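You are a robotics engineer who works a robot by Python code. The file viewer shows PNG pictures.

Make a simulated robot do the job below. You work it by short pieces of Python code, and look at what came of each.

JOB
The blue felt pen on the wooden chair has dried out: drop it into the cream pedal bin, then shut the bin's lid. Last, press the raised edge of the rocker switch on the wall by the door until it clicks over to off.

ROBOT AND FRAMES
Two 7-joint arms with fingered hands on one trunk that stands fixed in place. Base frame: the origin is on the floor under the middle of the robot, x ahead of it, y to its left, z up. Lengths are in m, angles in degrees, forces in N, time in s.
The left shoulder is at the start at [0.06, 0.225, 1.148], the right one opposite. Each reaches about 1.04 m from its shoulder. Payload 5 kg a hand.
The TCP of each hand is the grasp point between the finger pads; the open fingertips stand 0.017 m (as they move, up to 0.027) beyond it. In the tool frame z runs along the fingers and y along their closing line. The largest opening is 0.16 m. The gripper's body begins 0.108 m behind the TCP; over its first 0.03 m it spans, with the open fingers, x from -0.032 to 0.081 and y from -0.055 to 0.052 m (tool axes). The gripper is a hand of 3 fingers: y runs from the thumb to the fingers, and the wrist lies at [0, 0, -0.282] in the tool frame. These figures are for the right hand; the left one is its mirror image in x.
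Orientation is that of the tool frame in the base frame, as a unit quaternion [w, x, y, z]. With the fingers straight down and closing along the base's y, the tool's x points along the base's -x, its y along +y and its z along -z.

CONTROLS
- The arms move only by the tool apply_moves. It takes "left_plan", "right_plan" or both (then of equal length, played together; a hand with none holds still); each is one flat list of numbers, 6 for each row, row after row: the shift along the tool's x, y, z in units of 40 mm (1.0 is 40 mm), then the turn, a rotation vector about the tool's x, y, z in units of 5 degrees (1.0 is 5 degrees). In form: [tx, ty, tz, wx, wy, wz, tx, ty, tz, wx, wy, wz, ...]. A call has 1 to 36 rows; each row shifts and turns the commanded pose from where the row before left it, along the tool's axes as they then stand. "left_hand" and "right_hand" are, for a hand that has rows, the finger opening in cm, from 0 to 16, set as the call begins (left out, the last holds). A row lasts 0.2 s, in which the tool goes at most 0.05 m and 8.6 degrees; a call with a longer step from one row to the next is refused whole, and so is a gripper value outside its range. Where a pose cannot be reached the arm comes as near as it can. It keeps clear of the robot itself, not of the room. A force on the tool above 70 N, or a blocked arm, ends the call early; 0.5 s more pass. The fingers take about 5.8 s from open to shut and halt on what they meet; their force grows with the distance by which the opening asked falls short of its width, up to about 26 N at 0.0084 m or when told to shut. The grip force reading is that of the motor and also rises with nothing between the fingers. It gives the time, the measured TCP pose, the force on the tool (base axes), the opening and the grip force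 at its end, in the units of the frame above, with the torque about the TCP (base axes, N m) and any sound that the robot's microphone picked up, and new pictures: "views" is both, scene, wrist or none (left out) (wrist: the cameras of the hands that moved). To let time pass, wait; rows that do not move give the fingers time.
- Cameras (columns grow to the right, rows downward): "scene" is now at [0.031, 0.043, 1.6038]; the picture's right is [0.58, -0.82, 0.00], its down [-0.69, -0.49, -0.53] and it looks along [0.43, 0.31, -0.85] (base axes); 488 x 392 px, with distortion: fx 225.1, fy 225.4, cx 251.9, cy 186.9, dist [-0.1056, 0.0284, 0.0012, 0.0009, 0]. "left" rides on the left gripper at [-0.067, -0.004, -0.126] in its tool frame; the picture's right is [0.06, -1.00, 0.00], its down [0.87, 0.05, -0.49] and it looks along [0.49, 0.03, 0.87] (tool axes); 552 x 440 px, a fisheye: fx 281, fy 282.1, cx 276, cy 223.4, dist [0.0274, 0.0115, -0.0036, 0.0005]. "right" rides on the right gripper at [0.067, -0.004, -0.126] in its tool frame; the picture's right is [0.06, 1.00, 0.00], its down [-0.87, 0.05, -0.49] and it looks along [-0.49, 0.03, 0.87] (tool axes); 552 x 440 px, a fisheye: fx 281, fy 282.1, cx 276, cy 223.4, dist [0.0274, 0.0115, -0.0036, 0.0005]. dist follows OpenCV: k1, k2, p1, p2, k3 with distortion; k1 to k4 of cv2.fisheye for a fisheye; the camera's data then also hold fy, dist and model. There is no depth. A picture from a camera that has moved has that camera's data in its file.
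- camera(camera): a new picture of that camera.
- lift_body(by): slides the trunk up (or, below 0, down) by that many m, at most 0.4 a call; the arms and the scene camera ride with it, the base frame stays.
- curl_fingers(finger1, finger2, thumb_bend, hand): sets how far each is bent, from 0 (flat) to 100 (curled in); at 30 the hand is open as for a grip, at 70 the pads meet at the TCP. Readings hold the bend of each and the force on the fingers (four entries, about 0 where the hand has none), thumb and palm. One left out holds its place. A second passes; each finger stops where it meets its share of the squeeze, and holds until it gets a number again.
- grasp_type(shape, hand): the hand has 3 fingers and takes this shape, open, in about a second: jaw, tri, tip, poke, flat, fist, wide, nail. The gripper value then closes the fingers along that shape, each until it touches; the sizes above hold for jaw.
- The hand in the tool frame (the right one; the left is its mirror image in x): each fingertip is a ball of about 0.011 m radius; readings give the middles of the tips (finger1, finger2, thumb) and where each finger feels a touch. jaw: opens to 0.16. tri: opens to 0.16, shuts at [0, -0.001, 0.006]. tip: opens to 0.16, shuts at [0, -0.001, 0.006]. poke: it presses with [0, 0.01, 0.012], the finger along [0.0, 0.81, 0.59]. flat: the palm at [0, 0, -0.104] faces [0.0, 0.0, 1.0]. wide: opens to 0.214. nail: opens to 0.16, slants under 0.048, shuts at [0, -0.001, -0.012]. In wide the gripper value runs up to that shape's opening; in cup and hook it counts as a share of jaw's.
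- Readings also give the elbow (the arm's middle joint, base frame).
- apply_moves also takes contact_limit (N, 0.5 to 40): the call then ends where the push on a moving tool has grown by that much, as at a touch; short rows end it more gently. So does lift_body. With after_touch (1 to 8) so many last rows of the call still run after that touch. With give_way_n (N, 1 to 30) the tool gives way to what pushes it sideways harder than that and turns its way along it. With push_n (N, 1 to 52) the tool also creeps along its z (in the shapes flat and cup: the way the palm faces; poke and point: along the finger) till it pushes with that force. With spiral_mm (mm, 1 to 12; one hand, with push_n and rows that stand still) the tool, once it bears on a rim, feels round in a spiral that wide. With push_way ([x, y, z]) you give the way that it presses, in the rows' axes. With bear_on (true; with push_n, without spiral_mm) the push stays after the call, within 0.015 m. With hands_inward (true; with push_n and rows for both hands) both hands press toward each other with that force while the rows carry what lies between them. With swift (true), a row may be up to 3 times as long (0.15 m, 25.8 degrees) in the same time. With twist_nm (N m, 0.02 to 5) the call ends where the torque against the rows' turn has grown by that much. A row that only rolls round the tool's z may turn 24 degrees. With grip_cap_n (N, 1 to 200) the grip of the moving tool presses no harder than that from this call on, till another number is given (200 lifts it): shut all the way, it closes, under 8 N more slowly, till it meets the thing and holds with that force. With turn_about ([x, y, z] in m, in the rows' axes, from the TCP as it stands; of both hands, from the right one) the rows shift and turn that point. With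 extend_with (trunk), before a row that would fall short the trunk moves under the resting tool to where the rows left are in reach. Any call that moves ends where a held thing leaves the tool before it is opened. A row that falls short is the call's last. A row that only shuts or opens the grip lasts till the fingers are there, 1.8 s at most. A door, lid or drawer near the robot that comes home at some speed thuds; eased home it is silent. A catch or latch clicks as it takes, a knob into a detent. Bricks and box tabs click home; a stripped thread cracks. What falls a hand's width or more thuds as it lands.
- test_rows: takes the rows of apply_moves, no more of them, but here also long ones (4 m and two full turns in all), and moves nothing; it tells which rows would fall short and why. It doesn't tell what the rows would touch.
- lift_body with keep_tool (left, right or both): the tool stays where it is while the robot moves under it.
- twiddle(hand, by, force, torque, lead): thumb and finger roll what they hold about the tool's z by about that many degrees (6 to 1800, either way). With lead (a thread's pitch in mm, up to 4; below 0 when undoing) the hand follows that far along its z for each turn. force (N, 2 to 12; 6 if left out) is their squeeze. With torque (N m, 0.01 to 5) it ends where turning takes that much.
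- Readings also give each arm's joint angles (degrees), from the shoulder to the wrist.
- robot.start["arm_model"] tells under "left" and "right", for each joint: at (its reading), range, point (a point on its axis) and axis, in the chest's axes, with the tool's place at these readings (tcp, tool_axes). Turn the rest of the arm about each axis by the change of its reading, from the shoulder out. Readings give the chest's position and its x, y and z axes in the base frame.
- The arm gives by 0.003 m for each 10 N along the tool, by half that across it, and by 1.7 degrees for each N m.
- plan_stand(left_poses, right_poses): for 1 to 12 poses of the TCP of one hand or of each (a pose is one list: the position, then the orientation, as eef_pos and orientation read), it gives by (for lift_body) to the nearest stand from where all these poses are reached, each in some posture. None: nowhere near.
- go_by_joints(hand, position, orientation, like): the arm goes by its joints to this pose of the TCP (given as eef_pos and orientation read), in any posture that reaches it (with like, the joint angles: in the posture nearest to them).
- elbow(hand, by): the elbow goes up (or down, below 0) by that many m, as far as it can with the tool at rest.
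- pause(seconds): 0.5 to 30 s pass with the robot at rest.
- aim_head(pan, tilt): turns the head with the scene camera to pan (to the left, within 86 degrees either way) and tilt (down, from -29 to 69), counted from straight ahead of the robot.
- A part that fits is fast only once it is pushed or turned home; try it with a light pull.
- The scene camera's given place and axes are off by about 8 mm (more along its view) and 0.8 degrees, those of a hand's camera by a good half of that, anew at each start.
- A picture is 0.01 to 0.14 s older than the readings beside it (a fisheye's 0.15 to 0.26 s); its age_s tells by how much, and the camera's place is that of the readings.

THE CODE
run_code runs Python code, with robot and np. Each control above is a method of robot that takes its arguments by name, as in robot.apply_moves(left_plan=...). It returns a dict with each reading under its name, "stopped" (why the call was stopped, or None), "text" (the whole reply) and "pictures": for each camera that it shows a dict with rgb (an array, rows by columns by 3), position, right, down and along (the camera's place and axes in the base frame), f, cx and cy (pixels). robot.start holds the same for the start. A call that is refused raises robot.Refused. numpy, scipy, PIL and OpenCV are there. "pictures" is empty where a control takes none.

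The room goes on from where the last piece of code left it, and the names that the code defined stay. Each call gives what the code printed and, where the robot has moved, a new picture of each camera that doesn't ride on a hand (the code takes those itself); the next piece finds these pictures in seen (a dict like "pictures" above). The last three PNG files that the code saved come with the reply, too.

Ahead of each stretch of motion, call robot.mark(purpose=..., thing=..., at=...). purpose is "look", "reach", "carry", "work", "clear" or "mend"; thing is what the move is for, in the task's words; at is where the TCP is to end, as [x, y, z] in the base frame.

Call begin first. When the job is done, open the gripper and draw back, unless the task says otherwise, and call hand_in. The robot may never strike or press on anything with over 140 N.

Request:
begin()

```text
The code runs in /workdir/runs/start0.
clock: 0.0
left_eef_pos: [0.2722, 0.3582, 1.3326]
left_orientation: [0.0, 0.0, 1.0, 0.0]
left_ft_force: [-0.7, -1.1, -0.2]
left_wrist_torque: [0.01, 0.03, 0.01]
left_finger_gap: 0.1599
left_grip_force: 0.1
left_shape: jaw
left_bend: [30.0, 30.0, 30.0]
left_finger forces: [0.0, 0.0, 0.0, 0.0, 0.0, 0.1]
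left_fingertips: [[-0.0153, 0.0916, 0.0054], [0.0155, 0.0913, 0.0068], [-0.0006, -0.0913, 0.0047]]
left_joint angles: [22.2, -25.7, 16.6, 103.7, -54.9, 121.9, 38.8]
left_elbow: [-0.0661, 0.2958, 1.5243]
right_eef_pos: [0.532, 0.0084, 1.2849]
right_orientation: [0.0, 0.001, 1.0, 0.0]
right_ft_force: [-0.4, 0.1, -0.2]
right_wrist_torque: [-0.01, 0.01, 0.03]
right_finger_gap: 0.1598
right_grip_force: 0.0
right_shape: jaw
right_bend: [30.0, 30.0, 30.0]
right_finger forces: [0.1, 0.1, 0.0, 0.0, 0.0, 0.1]
right_fingertips: [[0.014, 0.0894, 0.0072], [-0.015, 0.0902, 0.0069], [-0.0007, -0.0925, 0.0047]]
right_joint angles: [-34.2, 30.8, 5.5, 67.5, -56.9, 116.2, -88.8]
right_elbow: [0.2568, -0.2081, 1.4983]
trunk travel left (down, up): [-0.536, 0.054]
chest position: [-0.0005, -0.0004, 1.1485]
chest axes: [[1.0, 0.0, 0.0], [0.0, 1.0, -0.0001], [0.0, 0.0001, 1.0]]
head pan, tilt: [35.1, 58.0]
at 0 s; pictures: scene
```

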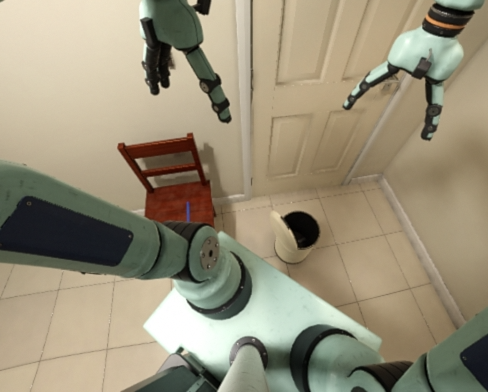

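```python
import cv2, json
from PIL import Image
s=robot.start
print(s.keys())
print(s['text'] if 'text' in s else '')
print(s['arm_model'])
p=s['pictures']['scene']
print({k:v for k,v in p.items() if k!='rgb'})
def save(p,name,scale=2,crop=None):
    im=p['rgb'] if isinstance(p,dict) else p
    if crop is not None:
        x0,y0,x1,y1=crop; im=im[y0:y1,x0:x1]
    im=cv2.resize(np.ascontiguousarray(im).astype(np.uint8),None,fx=scale,fy=scale,interpolation=cv2.INTER_CUBIC)
    Image.fromarray(im).save(name)
save(p,'s0.png',3)
l=robot.camera(camera='left'); r=robot.camera(camera='right')
print({k:v for k,v in l['pictures']['left'].items() if k!='rgb'})
save(l['pictures']['left'],'l0.png');save(r['pictures']['right'],'r0.png')
S0=p;L0=l['pictures']['left'];R0=r['pictures']['right']
```

```text
dict_keys(['stopped', 'text', 'clock', 'left_eef_pos', 'left_orientation', 'left_ft_force', 'left_wrist_torque', 'left_finger_gap', 'left_grip_force', 'left_shape', 'left_bend', 'left_finger forces', 'left_fingertips', 'left_joint angles', 'left_elbow', 'right_eef_pos', 'right_orientation', 'right_ft_force', 'right_wrist_torque', 'right_finger_gap', 'right_grip_force', 'right_shape', 'right_bend', 'right_finger forces', 'right_fingertips', 'right_joint angles', 'right_elbow', 'trunk travel left (down, up)', 'chest position', 'chest axes', 'head pan, tilt', 'pictures', 'arm_model'])
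clock: 0.0
left_eef_pos: [0.2722, 0.3582, 1.3326]
left_orientation: [0.0, 0.0, 1.0, 0.0]
left_ft_force: [-0.7, -1.1, -0.2]
left_wrist_torque: [0.01, 0.03, 0.01]
left_finger_gap: 0.1599
left_grip_force: 0.1
left_shape: jaw
left_bend: [30.0, 30.0, 30.0]
left_finger forces: [0.0, 0.0, 0.0, 0.0, 0.0, 0.1]
left_fingertips: [[-0.0153, 0.0916, 0.0054], [0.0155, 0.0913, 0.0068], [-0.0006, -0.0913, 0.0047]]
left_joint angles: [22.2, -25.7, 16.6, 103.7, -54.9, 121.9, 38.8]
left_elbow: [-0.0661, 0.2958, 1.5243]
right_eef_pos: [0.532, 0.0084, 1.2849]
right_orientation: [0.0, 0.001, 1.0, 0.0]
right_ft_force: [-0.4, 0.1, -0.2]
right_wrist_torque: [-0.01, 0.01, 0.03]
right_finger_gap: 0.1598
right_grip_force: 0.0
right_shape: jaw
right_bend: [30.0, 30.0, 30.0]
right_finger forces: [0.1, 0.1, 0.0, 0.0, 0.0, 0.1]
right_fingertips: [[0.014, 0.0894, 0.0072], [-0.015, 0.0902, 0.0069], [-0.0007, -0.0925, 0.0047]]
right_joint angles: [-34.2, 30.8, 5.5, 67.5, -56.9, 116.2, -88.8]
right_elbow: [0.2568, -0.2081, 1.4983]
trunk travel left (down, up): [-0.536, 0.054]
chest position: [-0.0005, -0.0004, 1.1485]
chest axes: [[1.0, 0.0, 0.0], [0.0, 1.0, -0.0001], [0.0, 0.0001, 1.0]]
head pan, tilt: [35.1, 58.0]
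{'left': {'at': [22.24, -25.7, 16.64, 103.66, -54.88, 121.85, 38.82], 'range': [[-129.0, 129.0], [-84.0, 118.0], [-147.0, 147.0], [2.0, 147.0], [-164.0, 164.0], [-164.0, 164.0], [-172.0, 172.0]], 'point': [[0.06, 0.1662, -0.1603], [0.06, 0.2247, 0.0001], [0.0116, 0.2434, 0.1089], [-0.066, 0.2947, 0.3771], [0.0376, 0.3203, 0.431], [0.2723, 0.3583, 0.466], [0.2723, 0.3583, 0.396]], 'axis': [[0.0, 0.3428, 0.9394], [-0.3785, 0.8695, -0.3173], [0.4015, -0.1547, -0.9027], [-0.1239, 0.9674, -0.2209], [-0.9766, -0.1583, -0.1456], [-0.6747, 0.5428, 0.5002], [0.0, -0.0001, 1.0]], 'slides': [False, False, False, False, False, False, False], 'tcp': [0.2723, 0.3583, 0.1843], 'tool_axes': [[-1.0, 0.0, 0.0], [0.0, 1.0, 0.0001], [0.0, 0.0001, -1.0]]}, 'right': {'at': [-34.16, 30.82, 5.55, 67.48, -56.94, 116.16, -88.8], 'range': [[-129.0, 129.0], [-84.0, 118.0], [-147.0, 147.0], [2.0, 147.0], [-164.0, 164.0], [-164.0, 164.0], [-172.0, 172.0]], 'point': [[0.06, -0.1663, -0.1604], [0.06, -0.2249, 0.0001], [0.1111, -0.2278, 0.1092], [0.2557, -0.2074, 0.3525], [0.3477, -0.1466, 0.3986], [0.5317, 0.0067, 0.4182], [0.5317, 0.0069, 0.3482]], 'axis': [[0.0, 0.343, -0.9394], [-0.5615, 0.7773, 0.2838], [0.424, -0.0243, 0.9054], [-0.6275, 0.7129, 0.313], [0.7656, 0.6381, 0.0816], [-0.0163, 0.867, -0.498], [-0.0005, 0.0025, -1.0]], 'slides': [False, False, False, False, False, False, False], 'tcp': [0.5316, 0.0074, 0.1365], 'tool_axes': [[-1.0, 0.0025, 0.0005], [0.0025, 1.0, 0.0025], [-0.0005, 0.0025, -1.0]]}}
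{'position': array([0.031 , 0.043 , 1.6038]), 'right': array([ 5.753e-01, -8.179e-01,  1.000e-04]), 'down': array([-0.6933, -0.4877, -0.5306]), 'along': array([ 0.434 ,  0.3052, -0.8476]), 'f': 225.1, 'cx': 251.9, 'cy': 186.9, 'fy': 225.4, 'dist': array([-0.1056,  0.0284,  0.0012,  0.0009,  0.    ]), 'model': 'radial', 'age_s': 0.032}
{'position': array([0.3405, 0.3548, 1.4567]), 'right': array([-6.000e-02, -9.982e-01,  4.000e-04]), 'down': array([-0.8694,  0.0524,  0.4914]), 'along': array([-0.4905,  0.029 , -0.8709]), 'f': 281.0, 'cx': 276.0, 'cy': 223.4, 'fy': 282.1, 'dist': array([ 0.0274,  0.0115, -0.0036,  0.0005]), 'model': 'fisheye', 'age_s': 0.216}
at 0 s; pictures: s0.png, l0.png, r0.png
```

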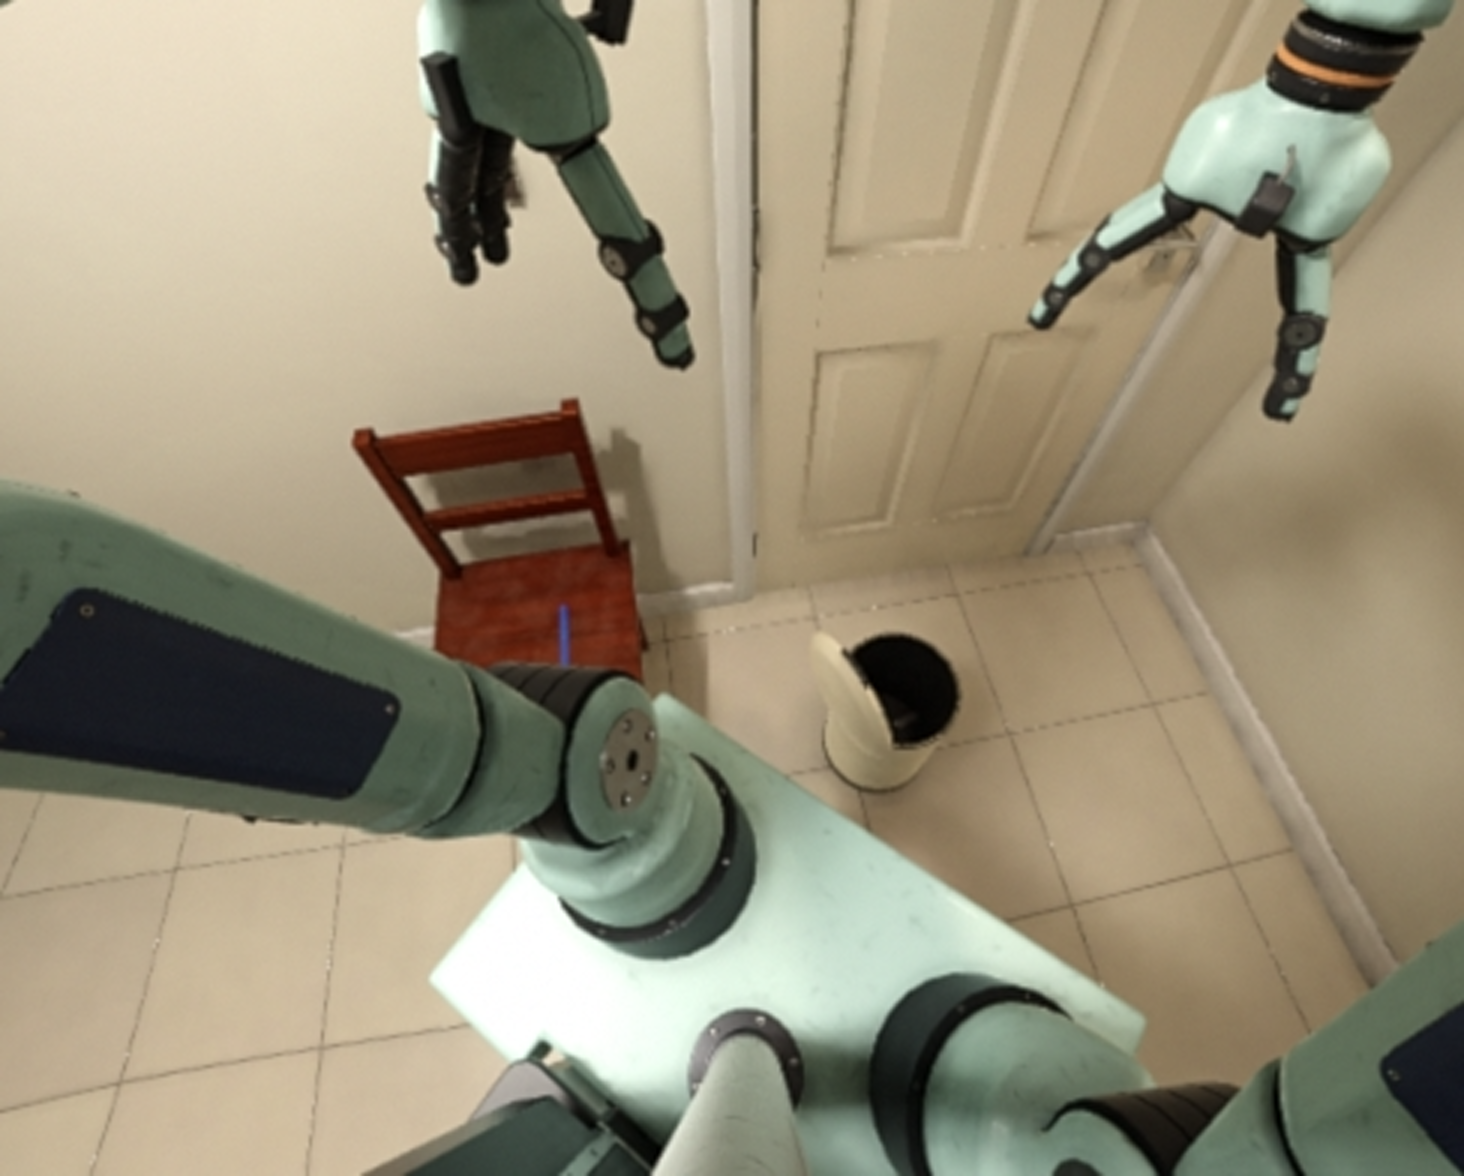

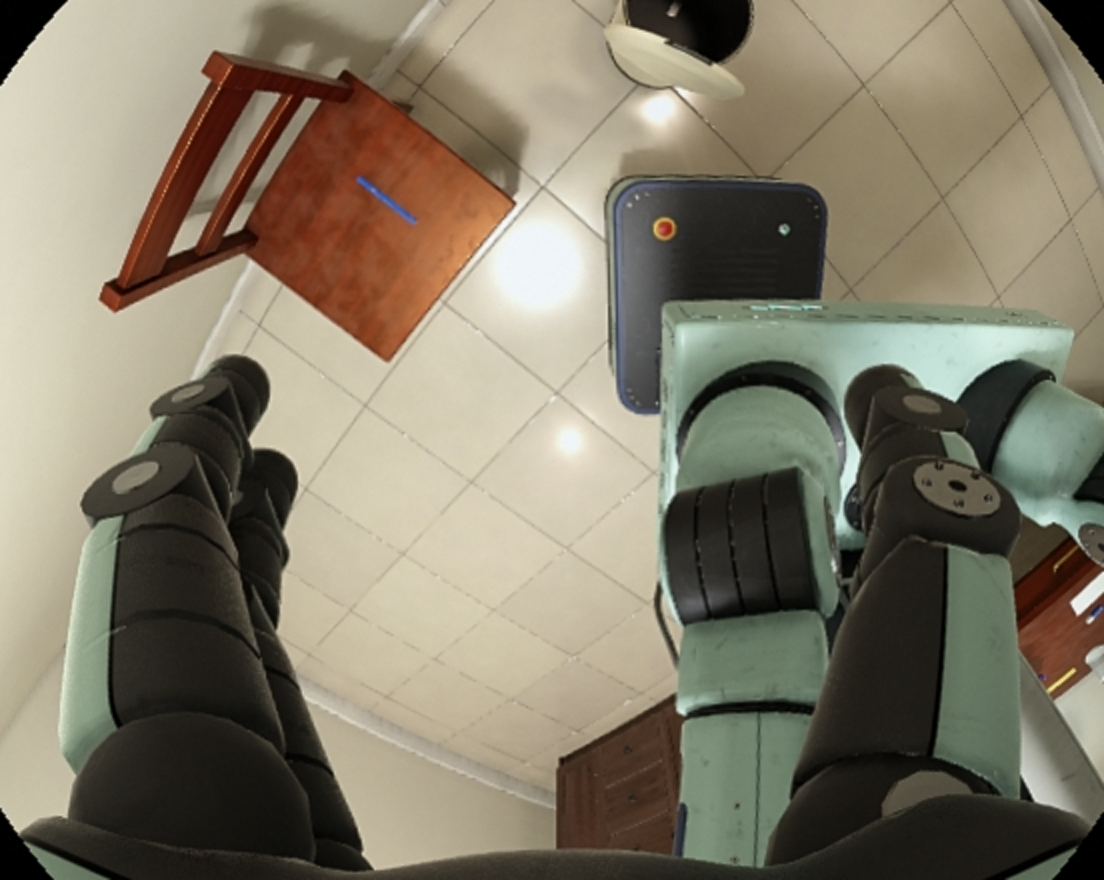

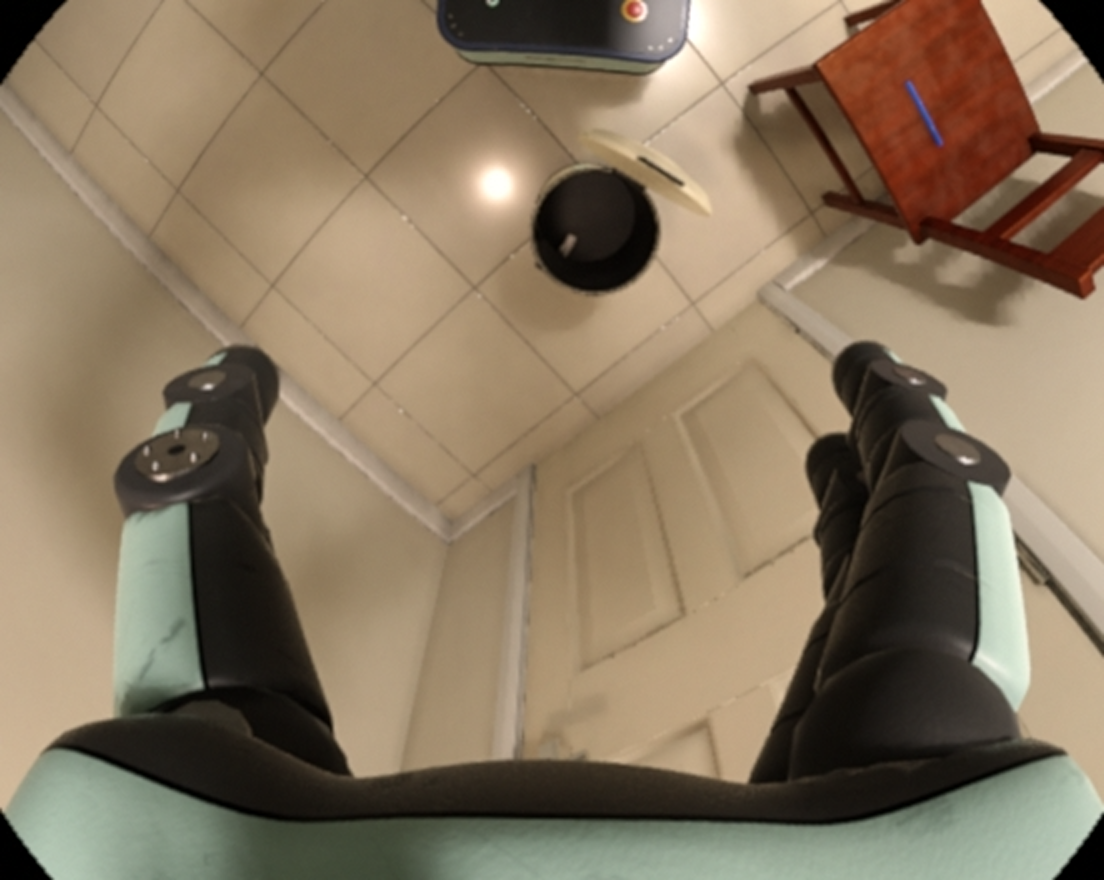

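```python
from scipy.spatial.transform import Rotation as Rot, Slerp
np.set_printoptions(precision=4,suppress=True)
def K(p): return np.array([[p['f'],0,p['cx']],[0,p.get('fy',p['f']),p['cy']],[0,0,1.]])
def RC(p): return np.stack([p['right'],p['down'],p['along']],1)
def ray(p,u,v):
    pt=np.array([[[u,v]]],float)
    if p['model']=='fisheye': n=cv2.fisheye.undistortPoints(pt,K(p),np.array(p['dist'],float))[0,0]
    else: n=cv2.undistortPointsIter(pt,K(p),np.array(p['dist'],float),None,None,(cv2.TERM_CRITERIA_COUNT|cv2.TERM_CRITERIA_EPS,100,1e-9))[0,0]
    d=RC(p)@np.array([n[0],n[1],1.]); return np.array(p['position']),d/np.linalg.norm(d)
def proj(p,X):
    X=np.atleast_2d(np.array(X,float)); c=(X-p['position'])@RC(p)
    if p['model']=='fisheye':
        r=np.hypot(c[:,0],c[:,1]); th=np.arctan2(r,c[:,2]); k=p['dist']
        td=th*(1+k[0]*th**2+k[1]*th**4+k[2]*th**6+k[3]*th**8)
        return np.stack([p['cx']+p['f']*td*c[:,0]/r,p['cy']+p['fy']*td*c[:,1]/r],1)
    return cv2.projectPoints(c.reshape(-1,1,3),np.zeros(3),np.zeros(3),K(p),np.array(p['dist'],float))[0].reshape(-1,2)
def tri(*obs):
    A=np.zeros((3,3));b=np.zeros(3);rs=[]
    for p,u,v in obs:
        o,d=ray(p,u,v);M=np.eye(3)-np.outer(d,d);A+=M;b+=M@o;rs.append((o,M))
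    X=np.linalg.solve(A,b); return X,np.array([np.linalg.norm(M@(X-o)) for o,M in rs])
def onz(p,u,v,z):
    o,d=ray(p,u,v); return o+d*(z-o[2])/d[2]
def zoom(p,name,crop,scale=8,pts=None,step=10,gamma=1.0):
    x0,y0,x1,y1=crop
    im=np.ascontiguousarray(p['rgb'][y0:y1,x0:x1]).astype(np.uint8)
    if gamma!=1: im=(255*(im/255.)**gamma).astype(np.uint8)
    im=cv2.resize(im,None,fx=scale,fy=scale,interpolation=cv2.INTER_CUBIC)
    for x in range((x0//step+1)*step,x1,step):
        X=int((x-x0+.5)*scale); cv2.line(im,(X,0),(X,8),(0,255,0),1); cv2.putText(im,str(x),(X-12,20),0,.4,(0,160,0),1)
    for y in range((y0//step+1)*step,y1,step):
        Y=int((y-y0+.5)*scale); cv2.line(im,(0,Y),(8,Y),(0,255,0),1); cv2.putText(im,str(y),(10,Y+4),0,.4,(0,160,0),1)
    if pts is not None:
        for u,v in pts: cv2.circle(im,(int((u-x0+.5)*scale),int((v-y0+.5)*scale)),2,(0,255,255),-1)
    Image.fromarray(im).save(name)
zoom(L0,'a.png',(100,20,280,200),6)
zoom(R0,'b.png',(370,0,552,160),6)
zoom(S0,'c.png',(100,120,240,240),8)
```

```text
at 0 s; pictures: a.png, b.png, c.png
```

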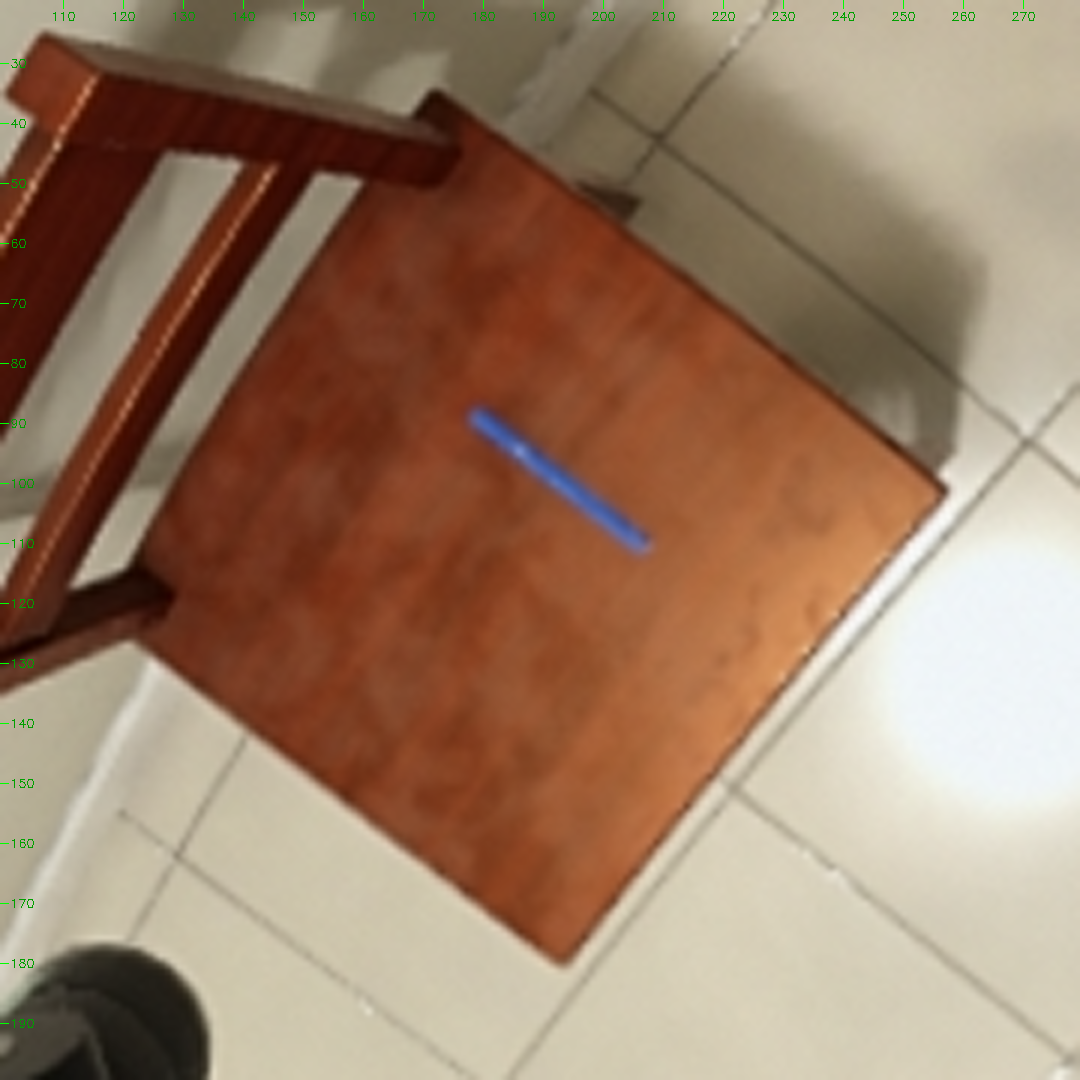

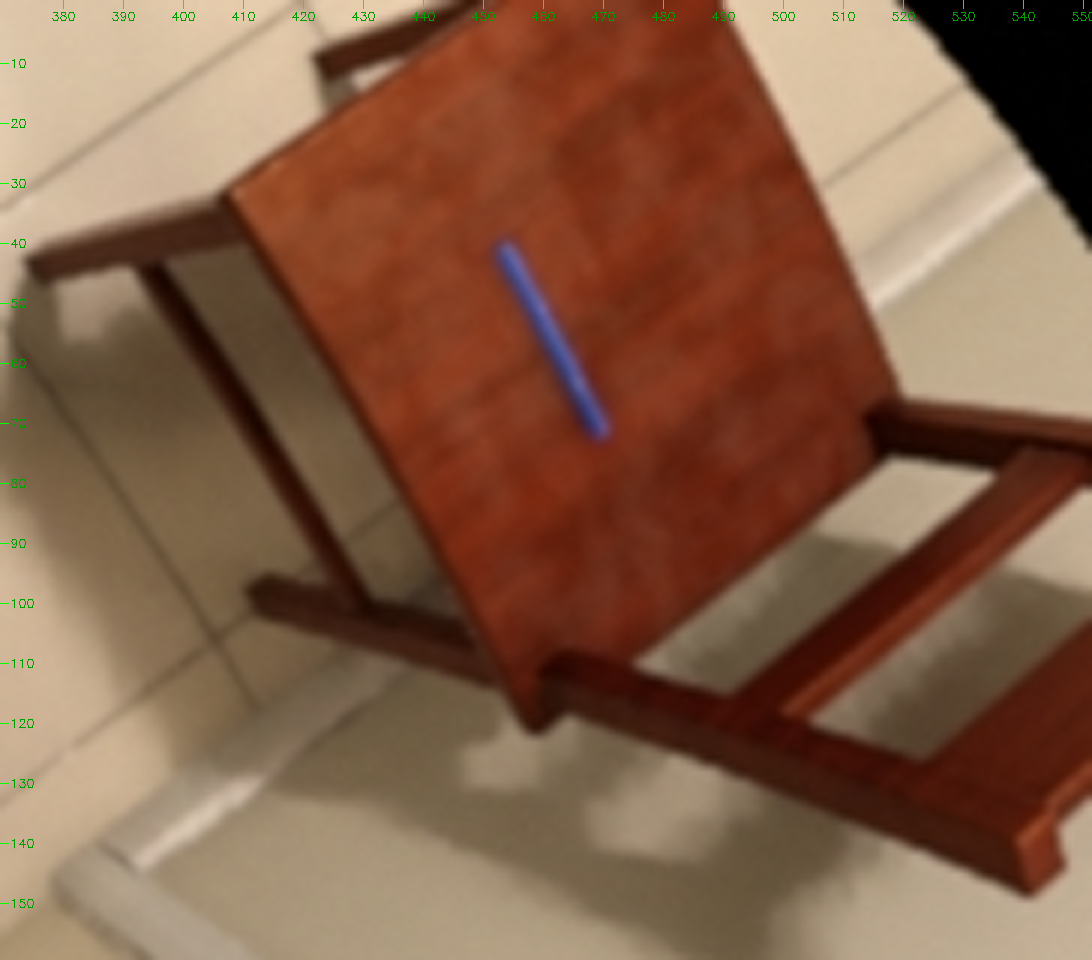

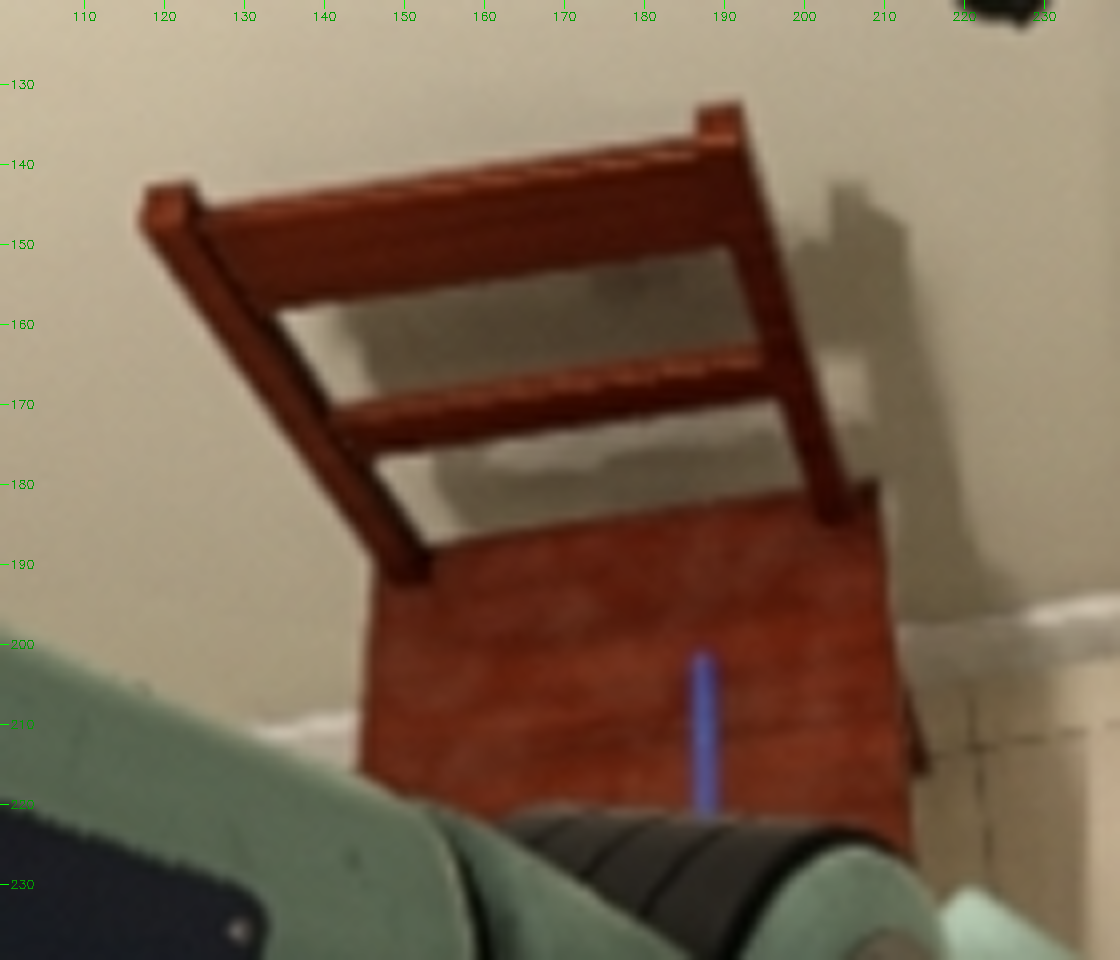

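```python
print('pen far',tri((L0,178.2,88.3),(R0,470,72.3),(S0,187.3,201)))
print('pen far LR',tri((L0,178.2,88.3),(R0,470,72.3)))
print('pen near',tri((L0,207.5,111),(R0,453,39.8)))
print('seat FR',tri((L0,257.5,101),(R0,407,31.5)))
print('seat BR',tri((L0,172,34.5),(R0,459,121),(S0,209,179.5)))
print('post top R',tri((L0,116,31.5),(R0,539,139),(S0,192,137)))
print('seat FL',onz(L0,193.5,180.5,.45),'BL',onz(L0,118,123,.45))
print('post top L',tri((L0,57,154),(S0,117.5,148)))
for uv in [(250,199),(343,184),(378,181),(215,205),(456,330)]: print(uv,onz(S0,*uv,0))
zoom(L0,'a.png',(285,0,395,70),9)
zoom(R0,'b.png',(250,50,370,160),9,gamma=.7)
zoom(S0,'c.png',(255,195,335,275),12,gamma=.8)
```

```text
pen far (array([0.332 , 0.7091, 0.4486]), array([0.0108, 0.0032, 0.0091]))
pen far LR (array([0.3382, 0.6893, 0.4819]), array([0.002, 0.002]))
pen near (array([0.2447, 0.5942, 0.485 ]), array([0.0029, 0.0029]))
seat FR (array([0.2605, 0.4202, 0.4751]), array([0.0039, 0.0039]))
seat BR (array([0.5272, 0.7106, 0.4381]), array([0.0126, 0.0031, 0.0098]))
post top R (array([0.4892, 0.7002, 0.8474]), array([0.0091, 0.0024, 0.0075]))
seat FL [-0.0156  0.6987  0.45  ] BL [0.2531 0.9711 0.45  ]
post top L (array([0.2391, 0.9709, 0.8266]), array([0.0036, 0.0036]))
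(250, 199) [0.7485 0.5664 0.    ]
(343, 184) [ 1.3282 -0.0041  0.    ]
(378, 181) [ 1.5434 -0.2537  0.    ]
(215, 205) [0.5416 0.7644 0.    ]
(456, 330) [ 0.7217 -1.0753  0.    ]
at 0 s; pictures: a.png, b.png, c.png
```

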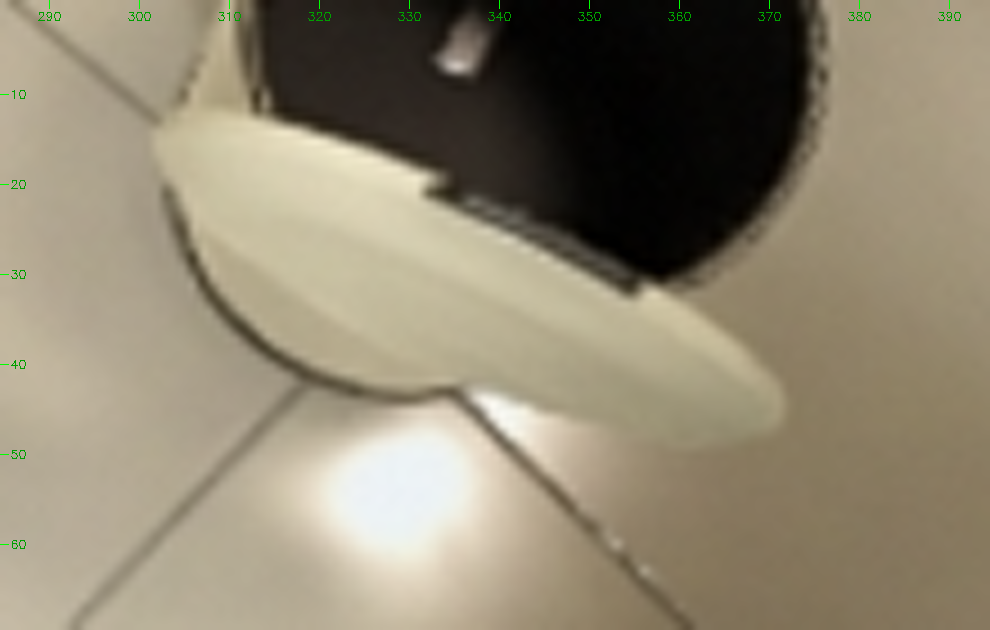

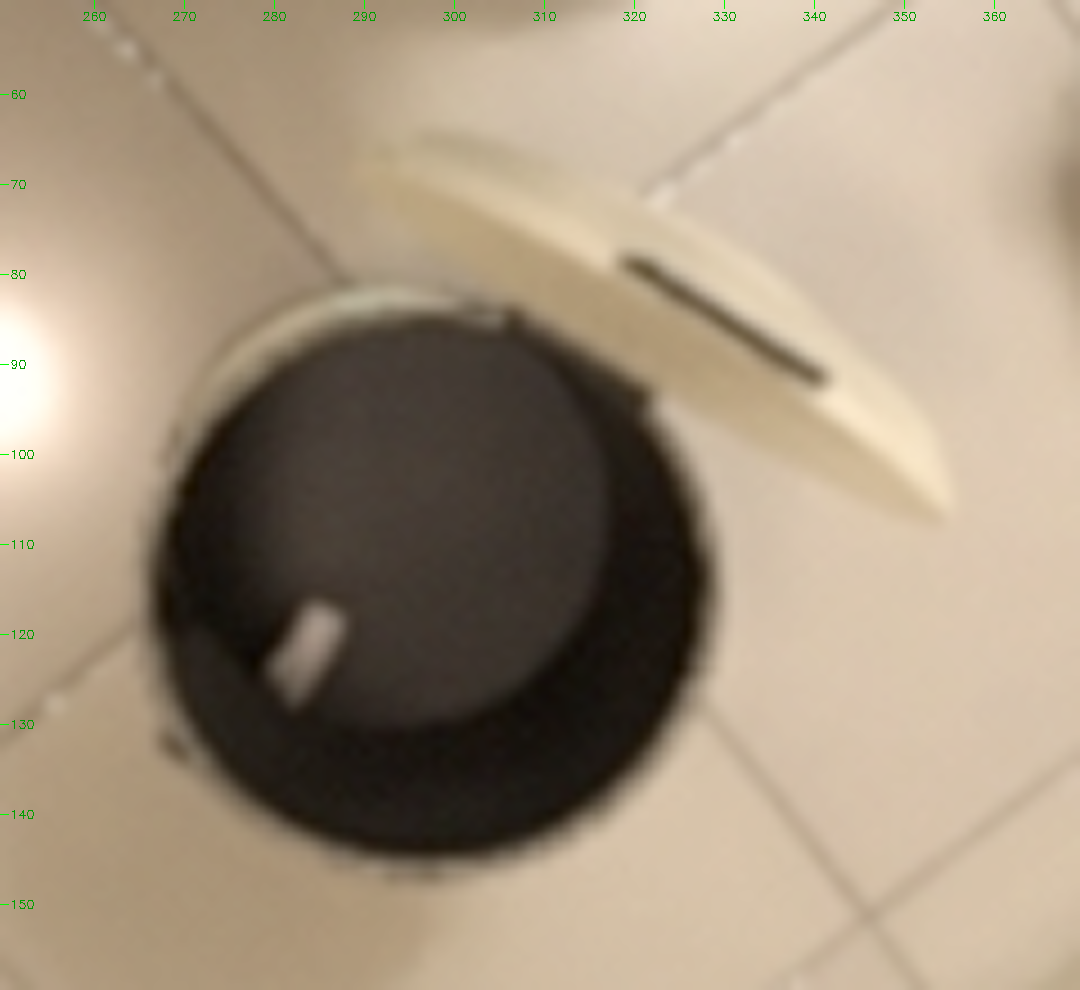

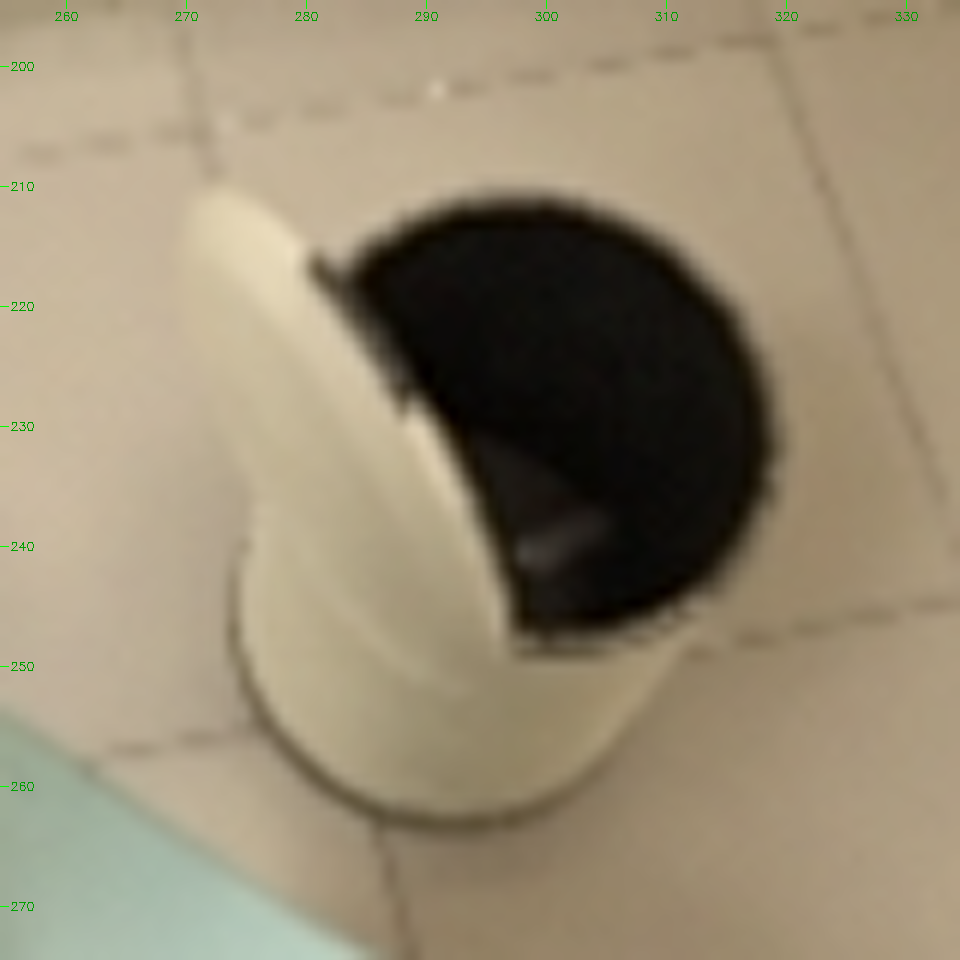

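```python
print('lip L end',tri((L0,332,20),(R0,341.5,92),(S0,280.5,216.3)))
print('lip R end',tri((L0,355.5,31.5),(R0,318.5,78.3),(S0,288.5,228.5)))
print('litter',tri((L0,335,7),(R0,286,117.5),(S0,298.5,241)))
for z in (0.25,0.28,0.31,0.34):
    print(z,'R',onz(R0,297.5,114.5,z),np.linalg.norm(onz(R0,266,114.5,z)-onz(R0,329,114.5,z)),'S',onz(S0,299.5,229.5,z),np.linalg.norm(onz(S0,298,210.5,z)-onz(S0,301,249,z)))
print('hinge',onz(R0,306,85,.3),onz(R0,321.5,93.5,.3))
# floor mosaics
def ortho(p,z,xr,yr,res=0.003):
    xs=np.arange(xr[1],xr[0],-res); ys=np.arange(yr[1],yr[0],-res)
    Y,X=np.meshgrid(ys,xs); P=np.stack([X.ravel(),Y.ravel(),np.full(X.size,z)],1)
    uv=proj(p,P).reshape(X.shape+(2,)).astype(np.float32)
    return cv2.remap(np.ascontiguousarray(p['rgb']).astype(np.uint8),uv[...,0],uv[...,1],cv2.INTER_CUBIC)
ims=[ortho(p,0,(-0.3,1.5),(-1,1.0),0.003) for p in (S0,L0,R0)]
Image.fromarray(np.hstack(ims)).save('a.png')
zoom(S0,'b.png',(130,0,250,130),8)
zoom(S0,'c.png',(330,20,470,150),8)
```

```text
lip L end (array([0.4961, 0.1898, 0.5995]), array([0.0117, 0.0031, 0.0089]))
lip R end (array([0.4641, 0.1228, 0.5995]), array([0.0118, 0.0029, 0.0106]))
litter (array([0.6643, 0.0639, 0.0384]), array([0.0185, 0.0048, 0.0139]))
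0.25 R [0.6141 0.1008 0.25  ] 0.25686493547950895 S [0.637  0.0975 0.25  ] 0.26131710927416896
0.28 R [0.6102 0.0983 0.28  ] 0.25021901218120335 S [0.6235 0.0962 0.28  ] 0.25552636228183256
0.31 R [0.6064 0.0958 0.31  ] 0.24357308888289786 S [0.6101 0.095  0.31  ] 0.24973561528949606
0.34 R [0.6026 0.0932 0.34  ] 0.2369271655845923 S [0.5967 0.0938 0.34  ] 0.24394486829715967
hinge [0.4902 0.1197 0.3   ] [0.5173 0.1819 0.3   ]
at 0 s; pictures: b.png, c.png
```

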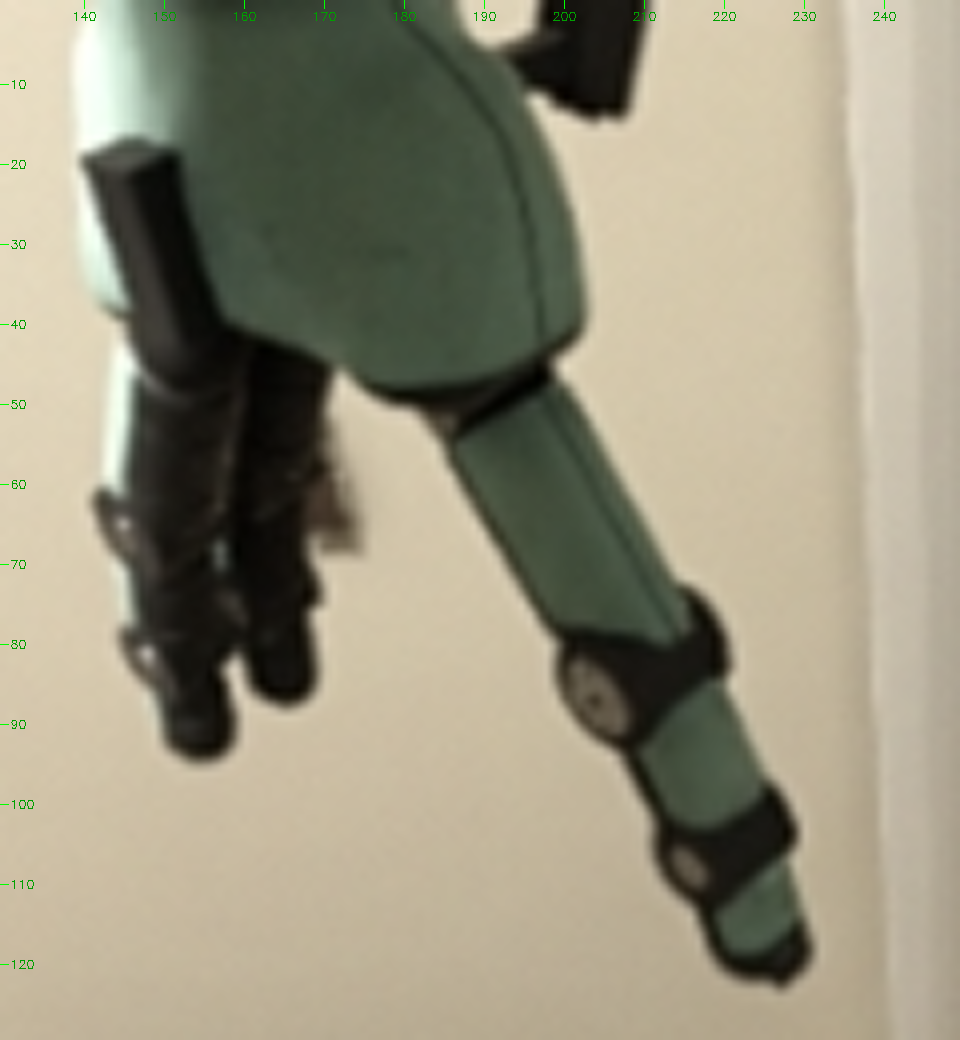

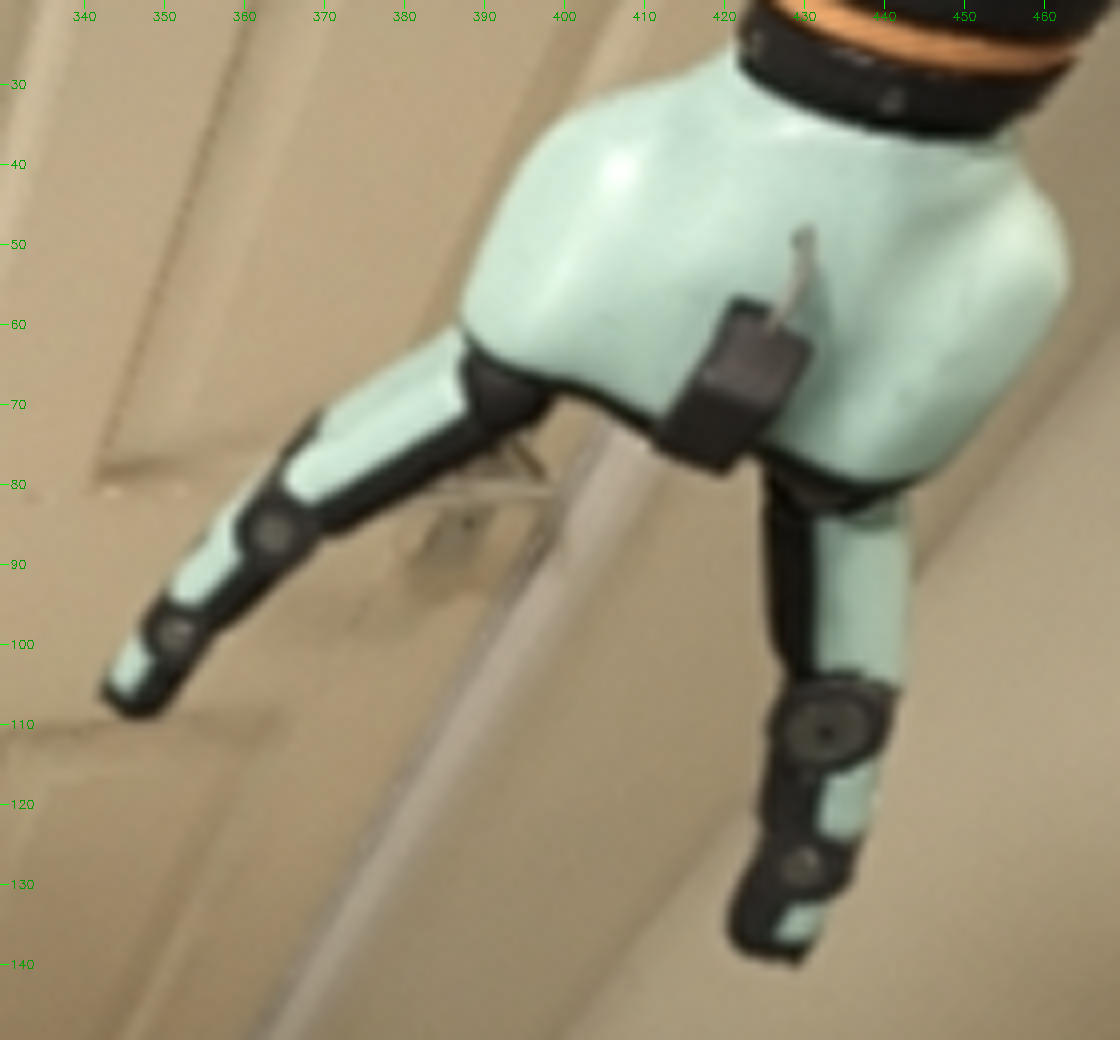

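View /workdir/runs/start0/a.png

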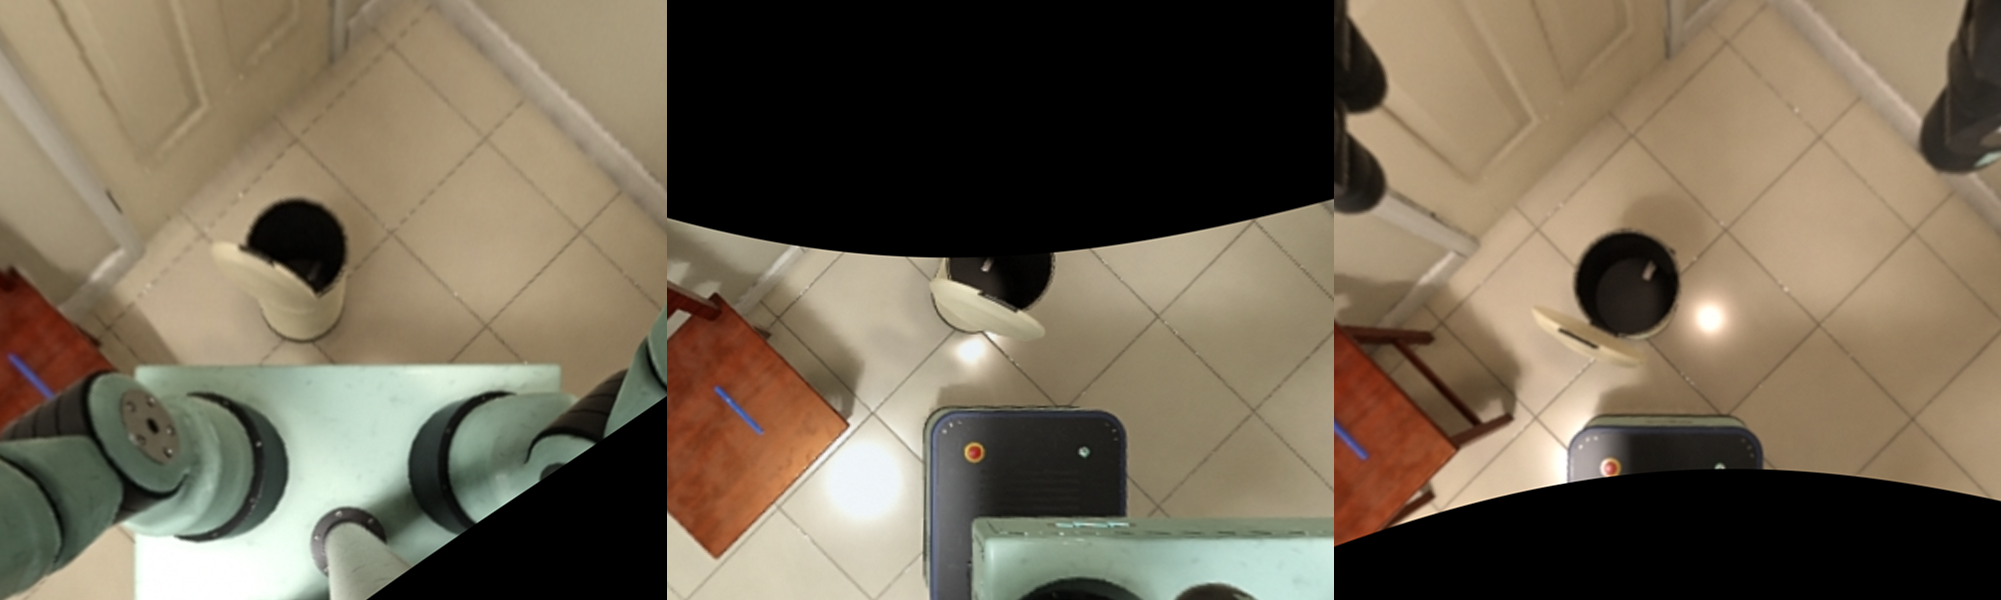

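```python
from scipy.optimize import least_squares
def Rq(q): return Rot.from_quat([q[1],q[2],q[3],q[0]]).as_matrix()
def qR(R): q=Rot.from_matrix(R).as_quat(); return [float(q[3]),float(q[0]),float(q[1]),float(q[2])]
def tips(s,h): return np.array(s[h+'_eef_pos'])+np.array(s[h+'_fingertips'])@Rq(s[h+'_orientation']).T
print(proj(S0,tips(s,'left')),proj(S0,tips(s,'right')),proj(L0,tips(s,'left')),proj(R0,tips(s,'right')))
def corr(p,e):
    q=dict(p);R=RC(p);R2=R@Rot.from_rotvec(e[:3]).as_matrix()
    q['position']=np.array(p['position'])+R@e[3:];q['right'],q['down'],q['along']=R2.T;return q
S0['cam']='scene';L0['cam']='left';R0['cam']='right'
g={'scene':[(297,140),(390,231),(485,135),(391,46),(579,227),(485,326),(200,234),(106,328)],
'left':[(110,315),(206,413),(491,315),(587,411),(587,220),(489,509),(111,507)],
'right':[(298,135),(391,230),(486,137),(393,42),(580,232),(485,325),(203,229),(201,419),(578,421),(108,323)]}
GRID=[]
o0=np.array([1.5-.003*230,1-.003*391]);a0=np.radians(45)
for p in (S0,L0,R0):
    for c,r_ in g[p['cam']]:
        P=np.array([1.5-.003*r_,1-.003*c,0]);d=P[:2]-o0
        ij=np.round(np.array([d@[np.cos(a0),np.sin(a0)],d@[-np.sin(a0),np.cos(a0)]])/.4)
        GRID.append((p,ij,proj(p,P)[0]))
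PTS={'penfar':[(L0,178.2,88.3),(R0,470,72.3),(S0,187.3,201)],'pennear':[(L0,207.5,111),(R0,453,39.8)],
'seatFR':[(L0,257.5,101),(R0,407,31.5)],'seatBR':[(L0,172,34.5),(R0,459,121),(S0,209,179.5)],
'postR':[(L0,116,31.5),(R0,539,139),(S0,192,137)],
'lipL':[(L0,332,20),(R0,341.5,92),(S0,280.5,216.3)],'lipR':[(L0,355.5,31.5),(R0,318.5,78.3),(S0,288.5,228.5)]}
tl=tips(s,'left');tr=tips(s,'right')
KNOWN=[(S0,tl[0],(165,83),1.0),(S0,tl[1],(154.5,90),1.0),(S0,tl[2],(224,116),1.0),(S0,tr[0],(346.5,105),1.0),(S0,tr[2],(425.5,135),1.0)]
def BA():
    names=list(PTS);X0=np.concatenate([tri(*PTS[n])[0] for n in names])
    ci={'scene':0,'left':1,'right':2}
    sig=np.concatenate([[np.radians(.6)]*3,[.006,.006,.01],[np.radians(.35)]*3,[.003,.003,.005],[np.radians(.35)]*3,[.003,.003,.005]])
    def f(x):
        E=x[:18].reshape(3,6);o=x[18:20];a=x[20];t=x[21];X=x[22:].reshape(-1,3);r=[x[:18]/sig]
        C=lambda p:corr(p,E[ci[p['cam']]])
        for p,ij,uv in GRID:
            P=o+t*(ij[0]*np.array([np.cos(a),np.sin(a)])+ij[1]*np.array([-np.sin(a),np.cos(a)]))
            r.append((proj(C(p),[P[0],P[1],0])[0]-uv)/.5)
        for n,P in zip(names,X):
            for p,u,v in PTS[n]: r.append((proj(C(p),P)[0]-[u,v])/.7)
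        for p,P,uv,sg in KNOWN: r.append((proj(C(p),P)[0]-uv)/sg)
        return np.concatenate(r)
    res=least_squares(f,np.concatenate([np.zeros(18),o0,[a0,.4],X0]),loss='soft_l1',x_scale=.01)
    x=res.x;E={k:x[:18].reshape(3,6)[i] for k,i in ci.items()}
    sd=np.sqrt(np.diag(np.linalg.inv(res.jac.T@res.jac)))
    print('rms',np.sqrt(np.mean(res.fun**2)),'grid',x[18:20],np.degrees(x[20]),x[21])
    for k in E: print(k,np.degrees(E[k][:3]),E[k][3:])
    W=dict(zip(names,x[22:].reshape(-1,3)))
    for n,sg in zip(names,sd[22:].reshape(-1,3)): print(n,W[n],sg)
    return E,W
E,W=BA()
def C(p): return corr(p,E[p['cam']])
```

```text
[[166.738   81.2421]
 [156.2559  88.9978]
 [227.8778 115.628 ]] [[353.3612 104.4192]
 [357.2651  98.0931]
 [434.1154 134.1612]] [[113.0944 200.9641]
 [130.0769 245.4734]
 [437.917  207.3847]] [[437.0705 195.8628]
 [423.9348 239.5079]
 [114.4898 203.402 ]]
rms 0.7457262435333286 grid [ 0.8161 -0.182 ] 44.99054838808518 0.4031731935777122
scene [0.4169 0.2    0.1503] [ 0.0069  0.0058 -0.0104]
left [-0.6254 -0.1653  0.0743] [-0.0003  0.0013  0.002 ]
right [-0.1655 -0.0935 -0.4752] [-0.0006  0.0032 -0.0068]
penfar [0.3293 0.7014 0.4592] [0.0053 0.0068 0.0108]
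pennear [0.2327 0.6055 0.4577] [0.0053 0.0063 0.0119]
seatFR [0.2489 0.4269 0.4454] [0.005  0.0047 0.0109]
seatBR [0.523  0.7019 0.4507] [0.006  0.0066 0.0108]
postR [0.4848 0.6883 0.8608] [0.0048 0.0057 0.0064]
lipL [0.4948 0.187  0.597 ] [0.0046 0.0033 0.0071]
lipR [0.4632 0.1185 0.5942] [0.0044 0.0032 0.0071]
at 0 s; pictures: none, as the robot has not moved
```

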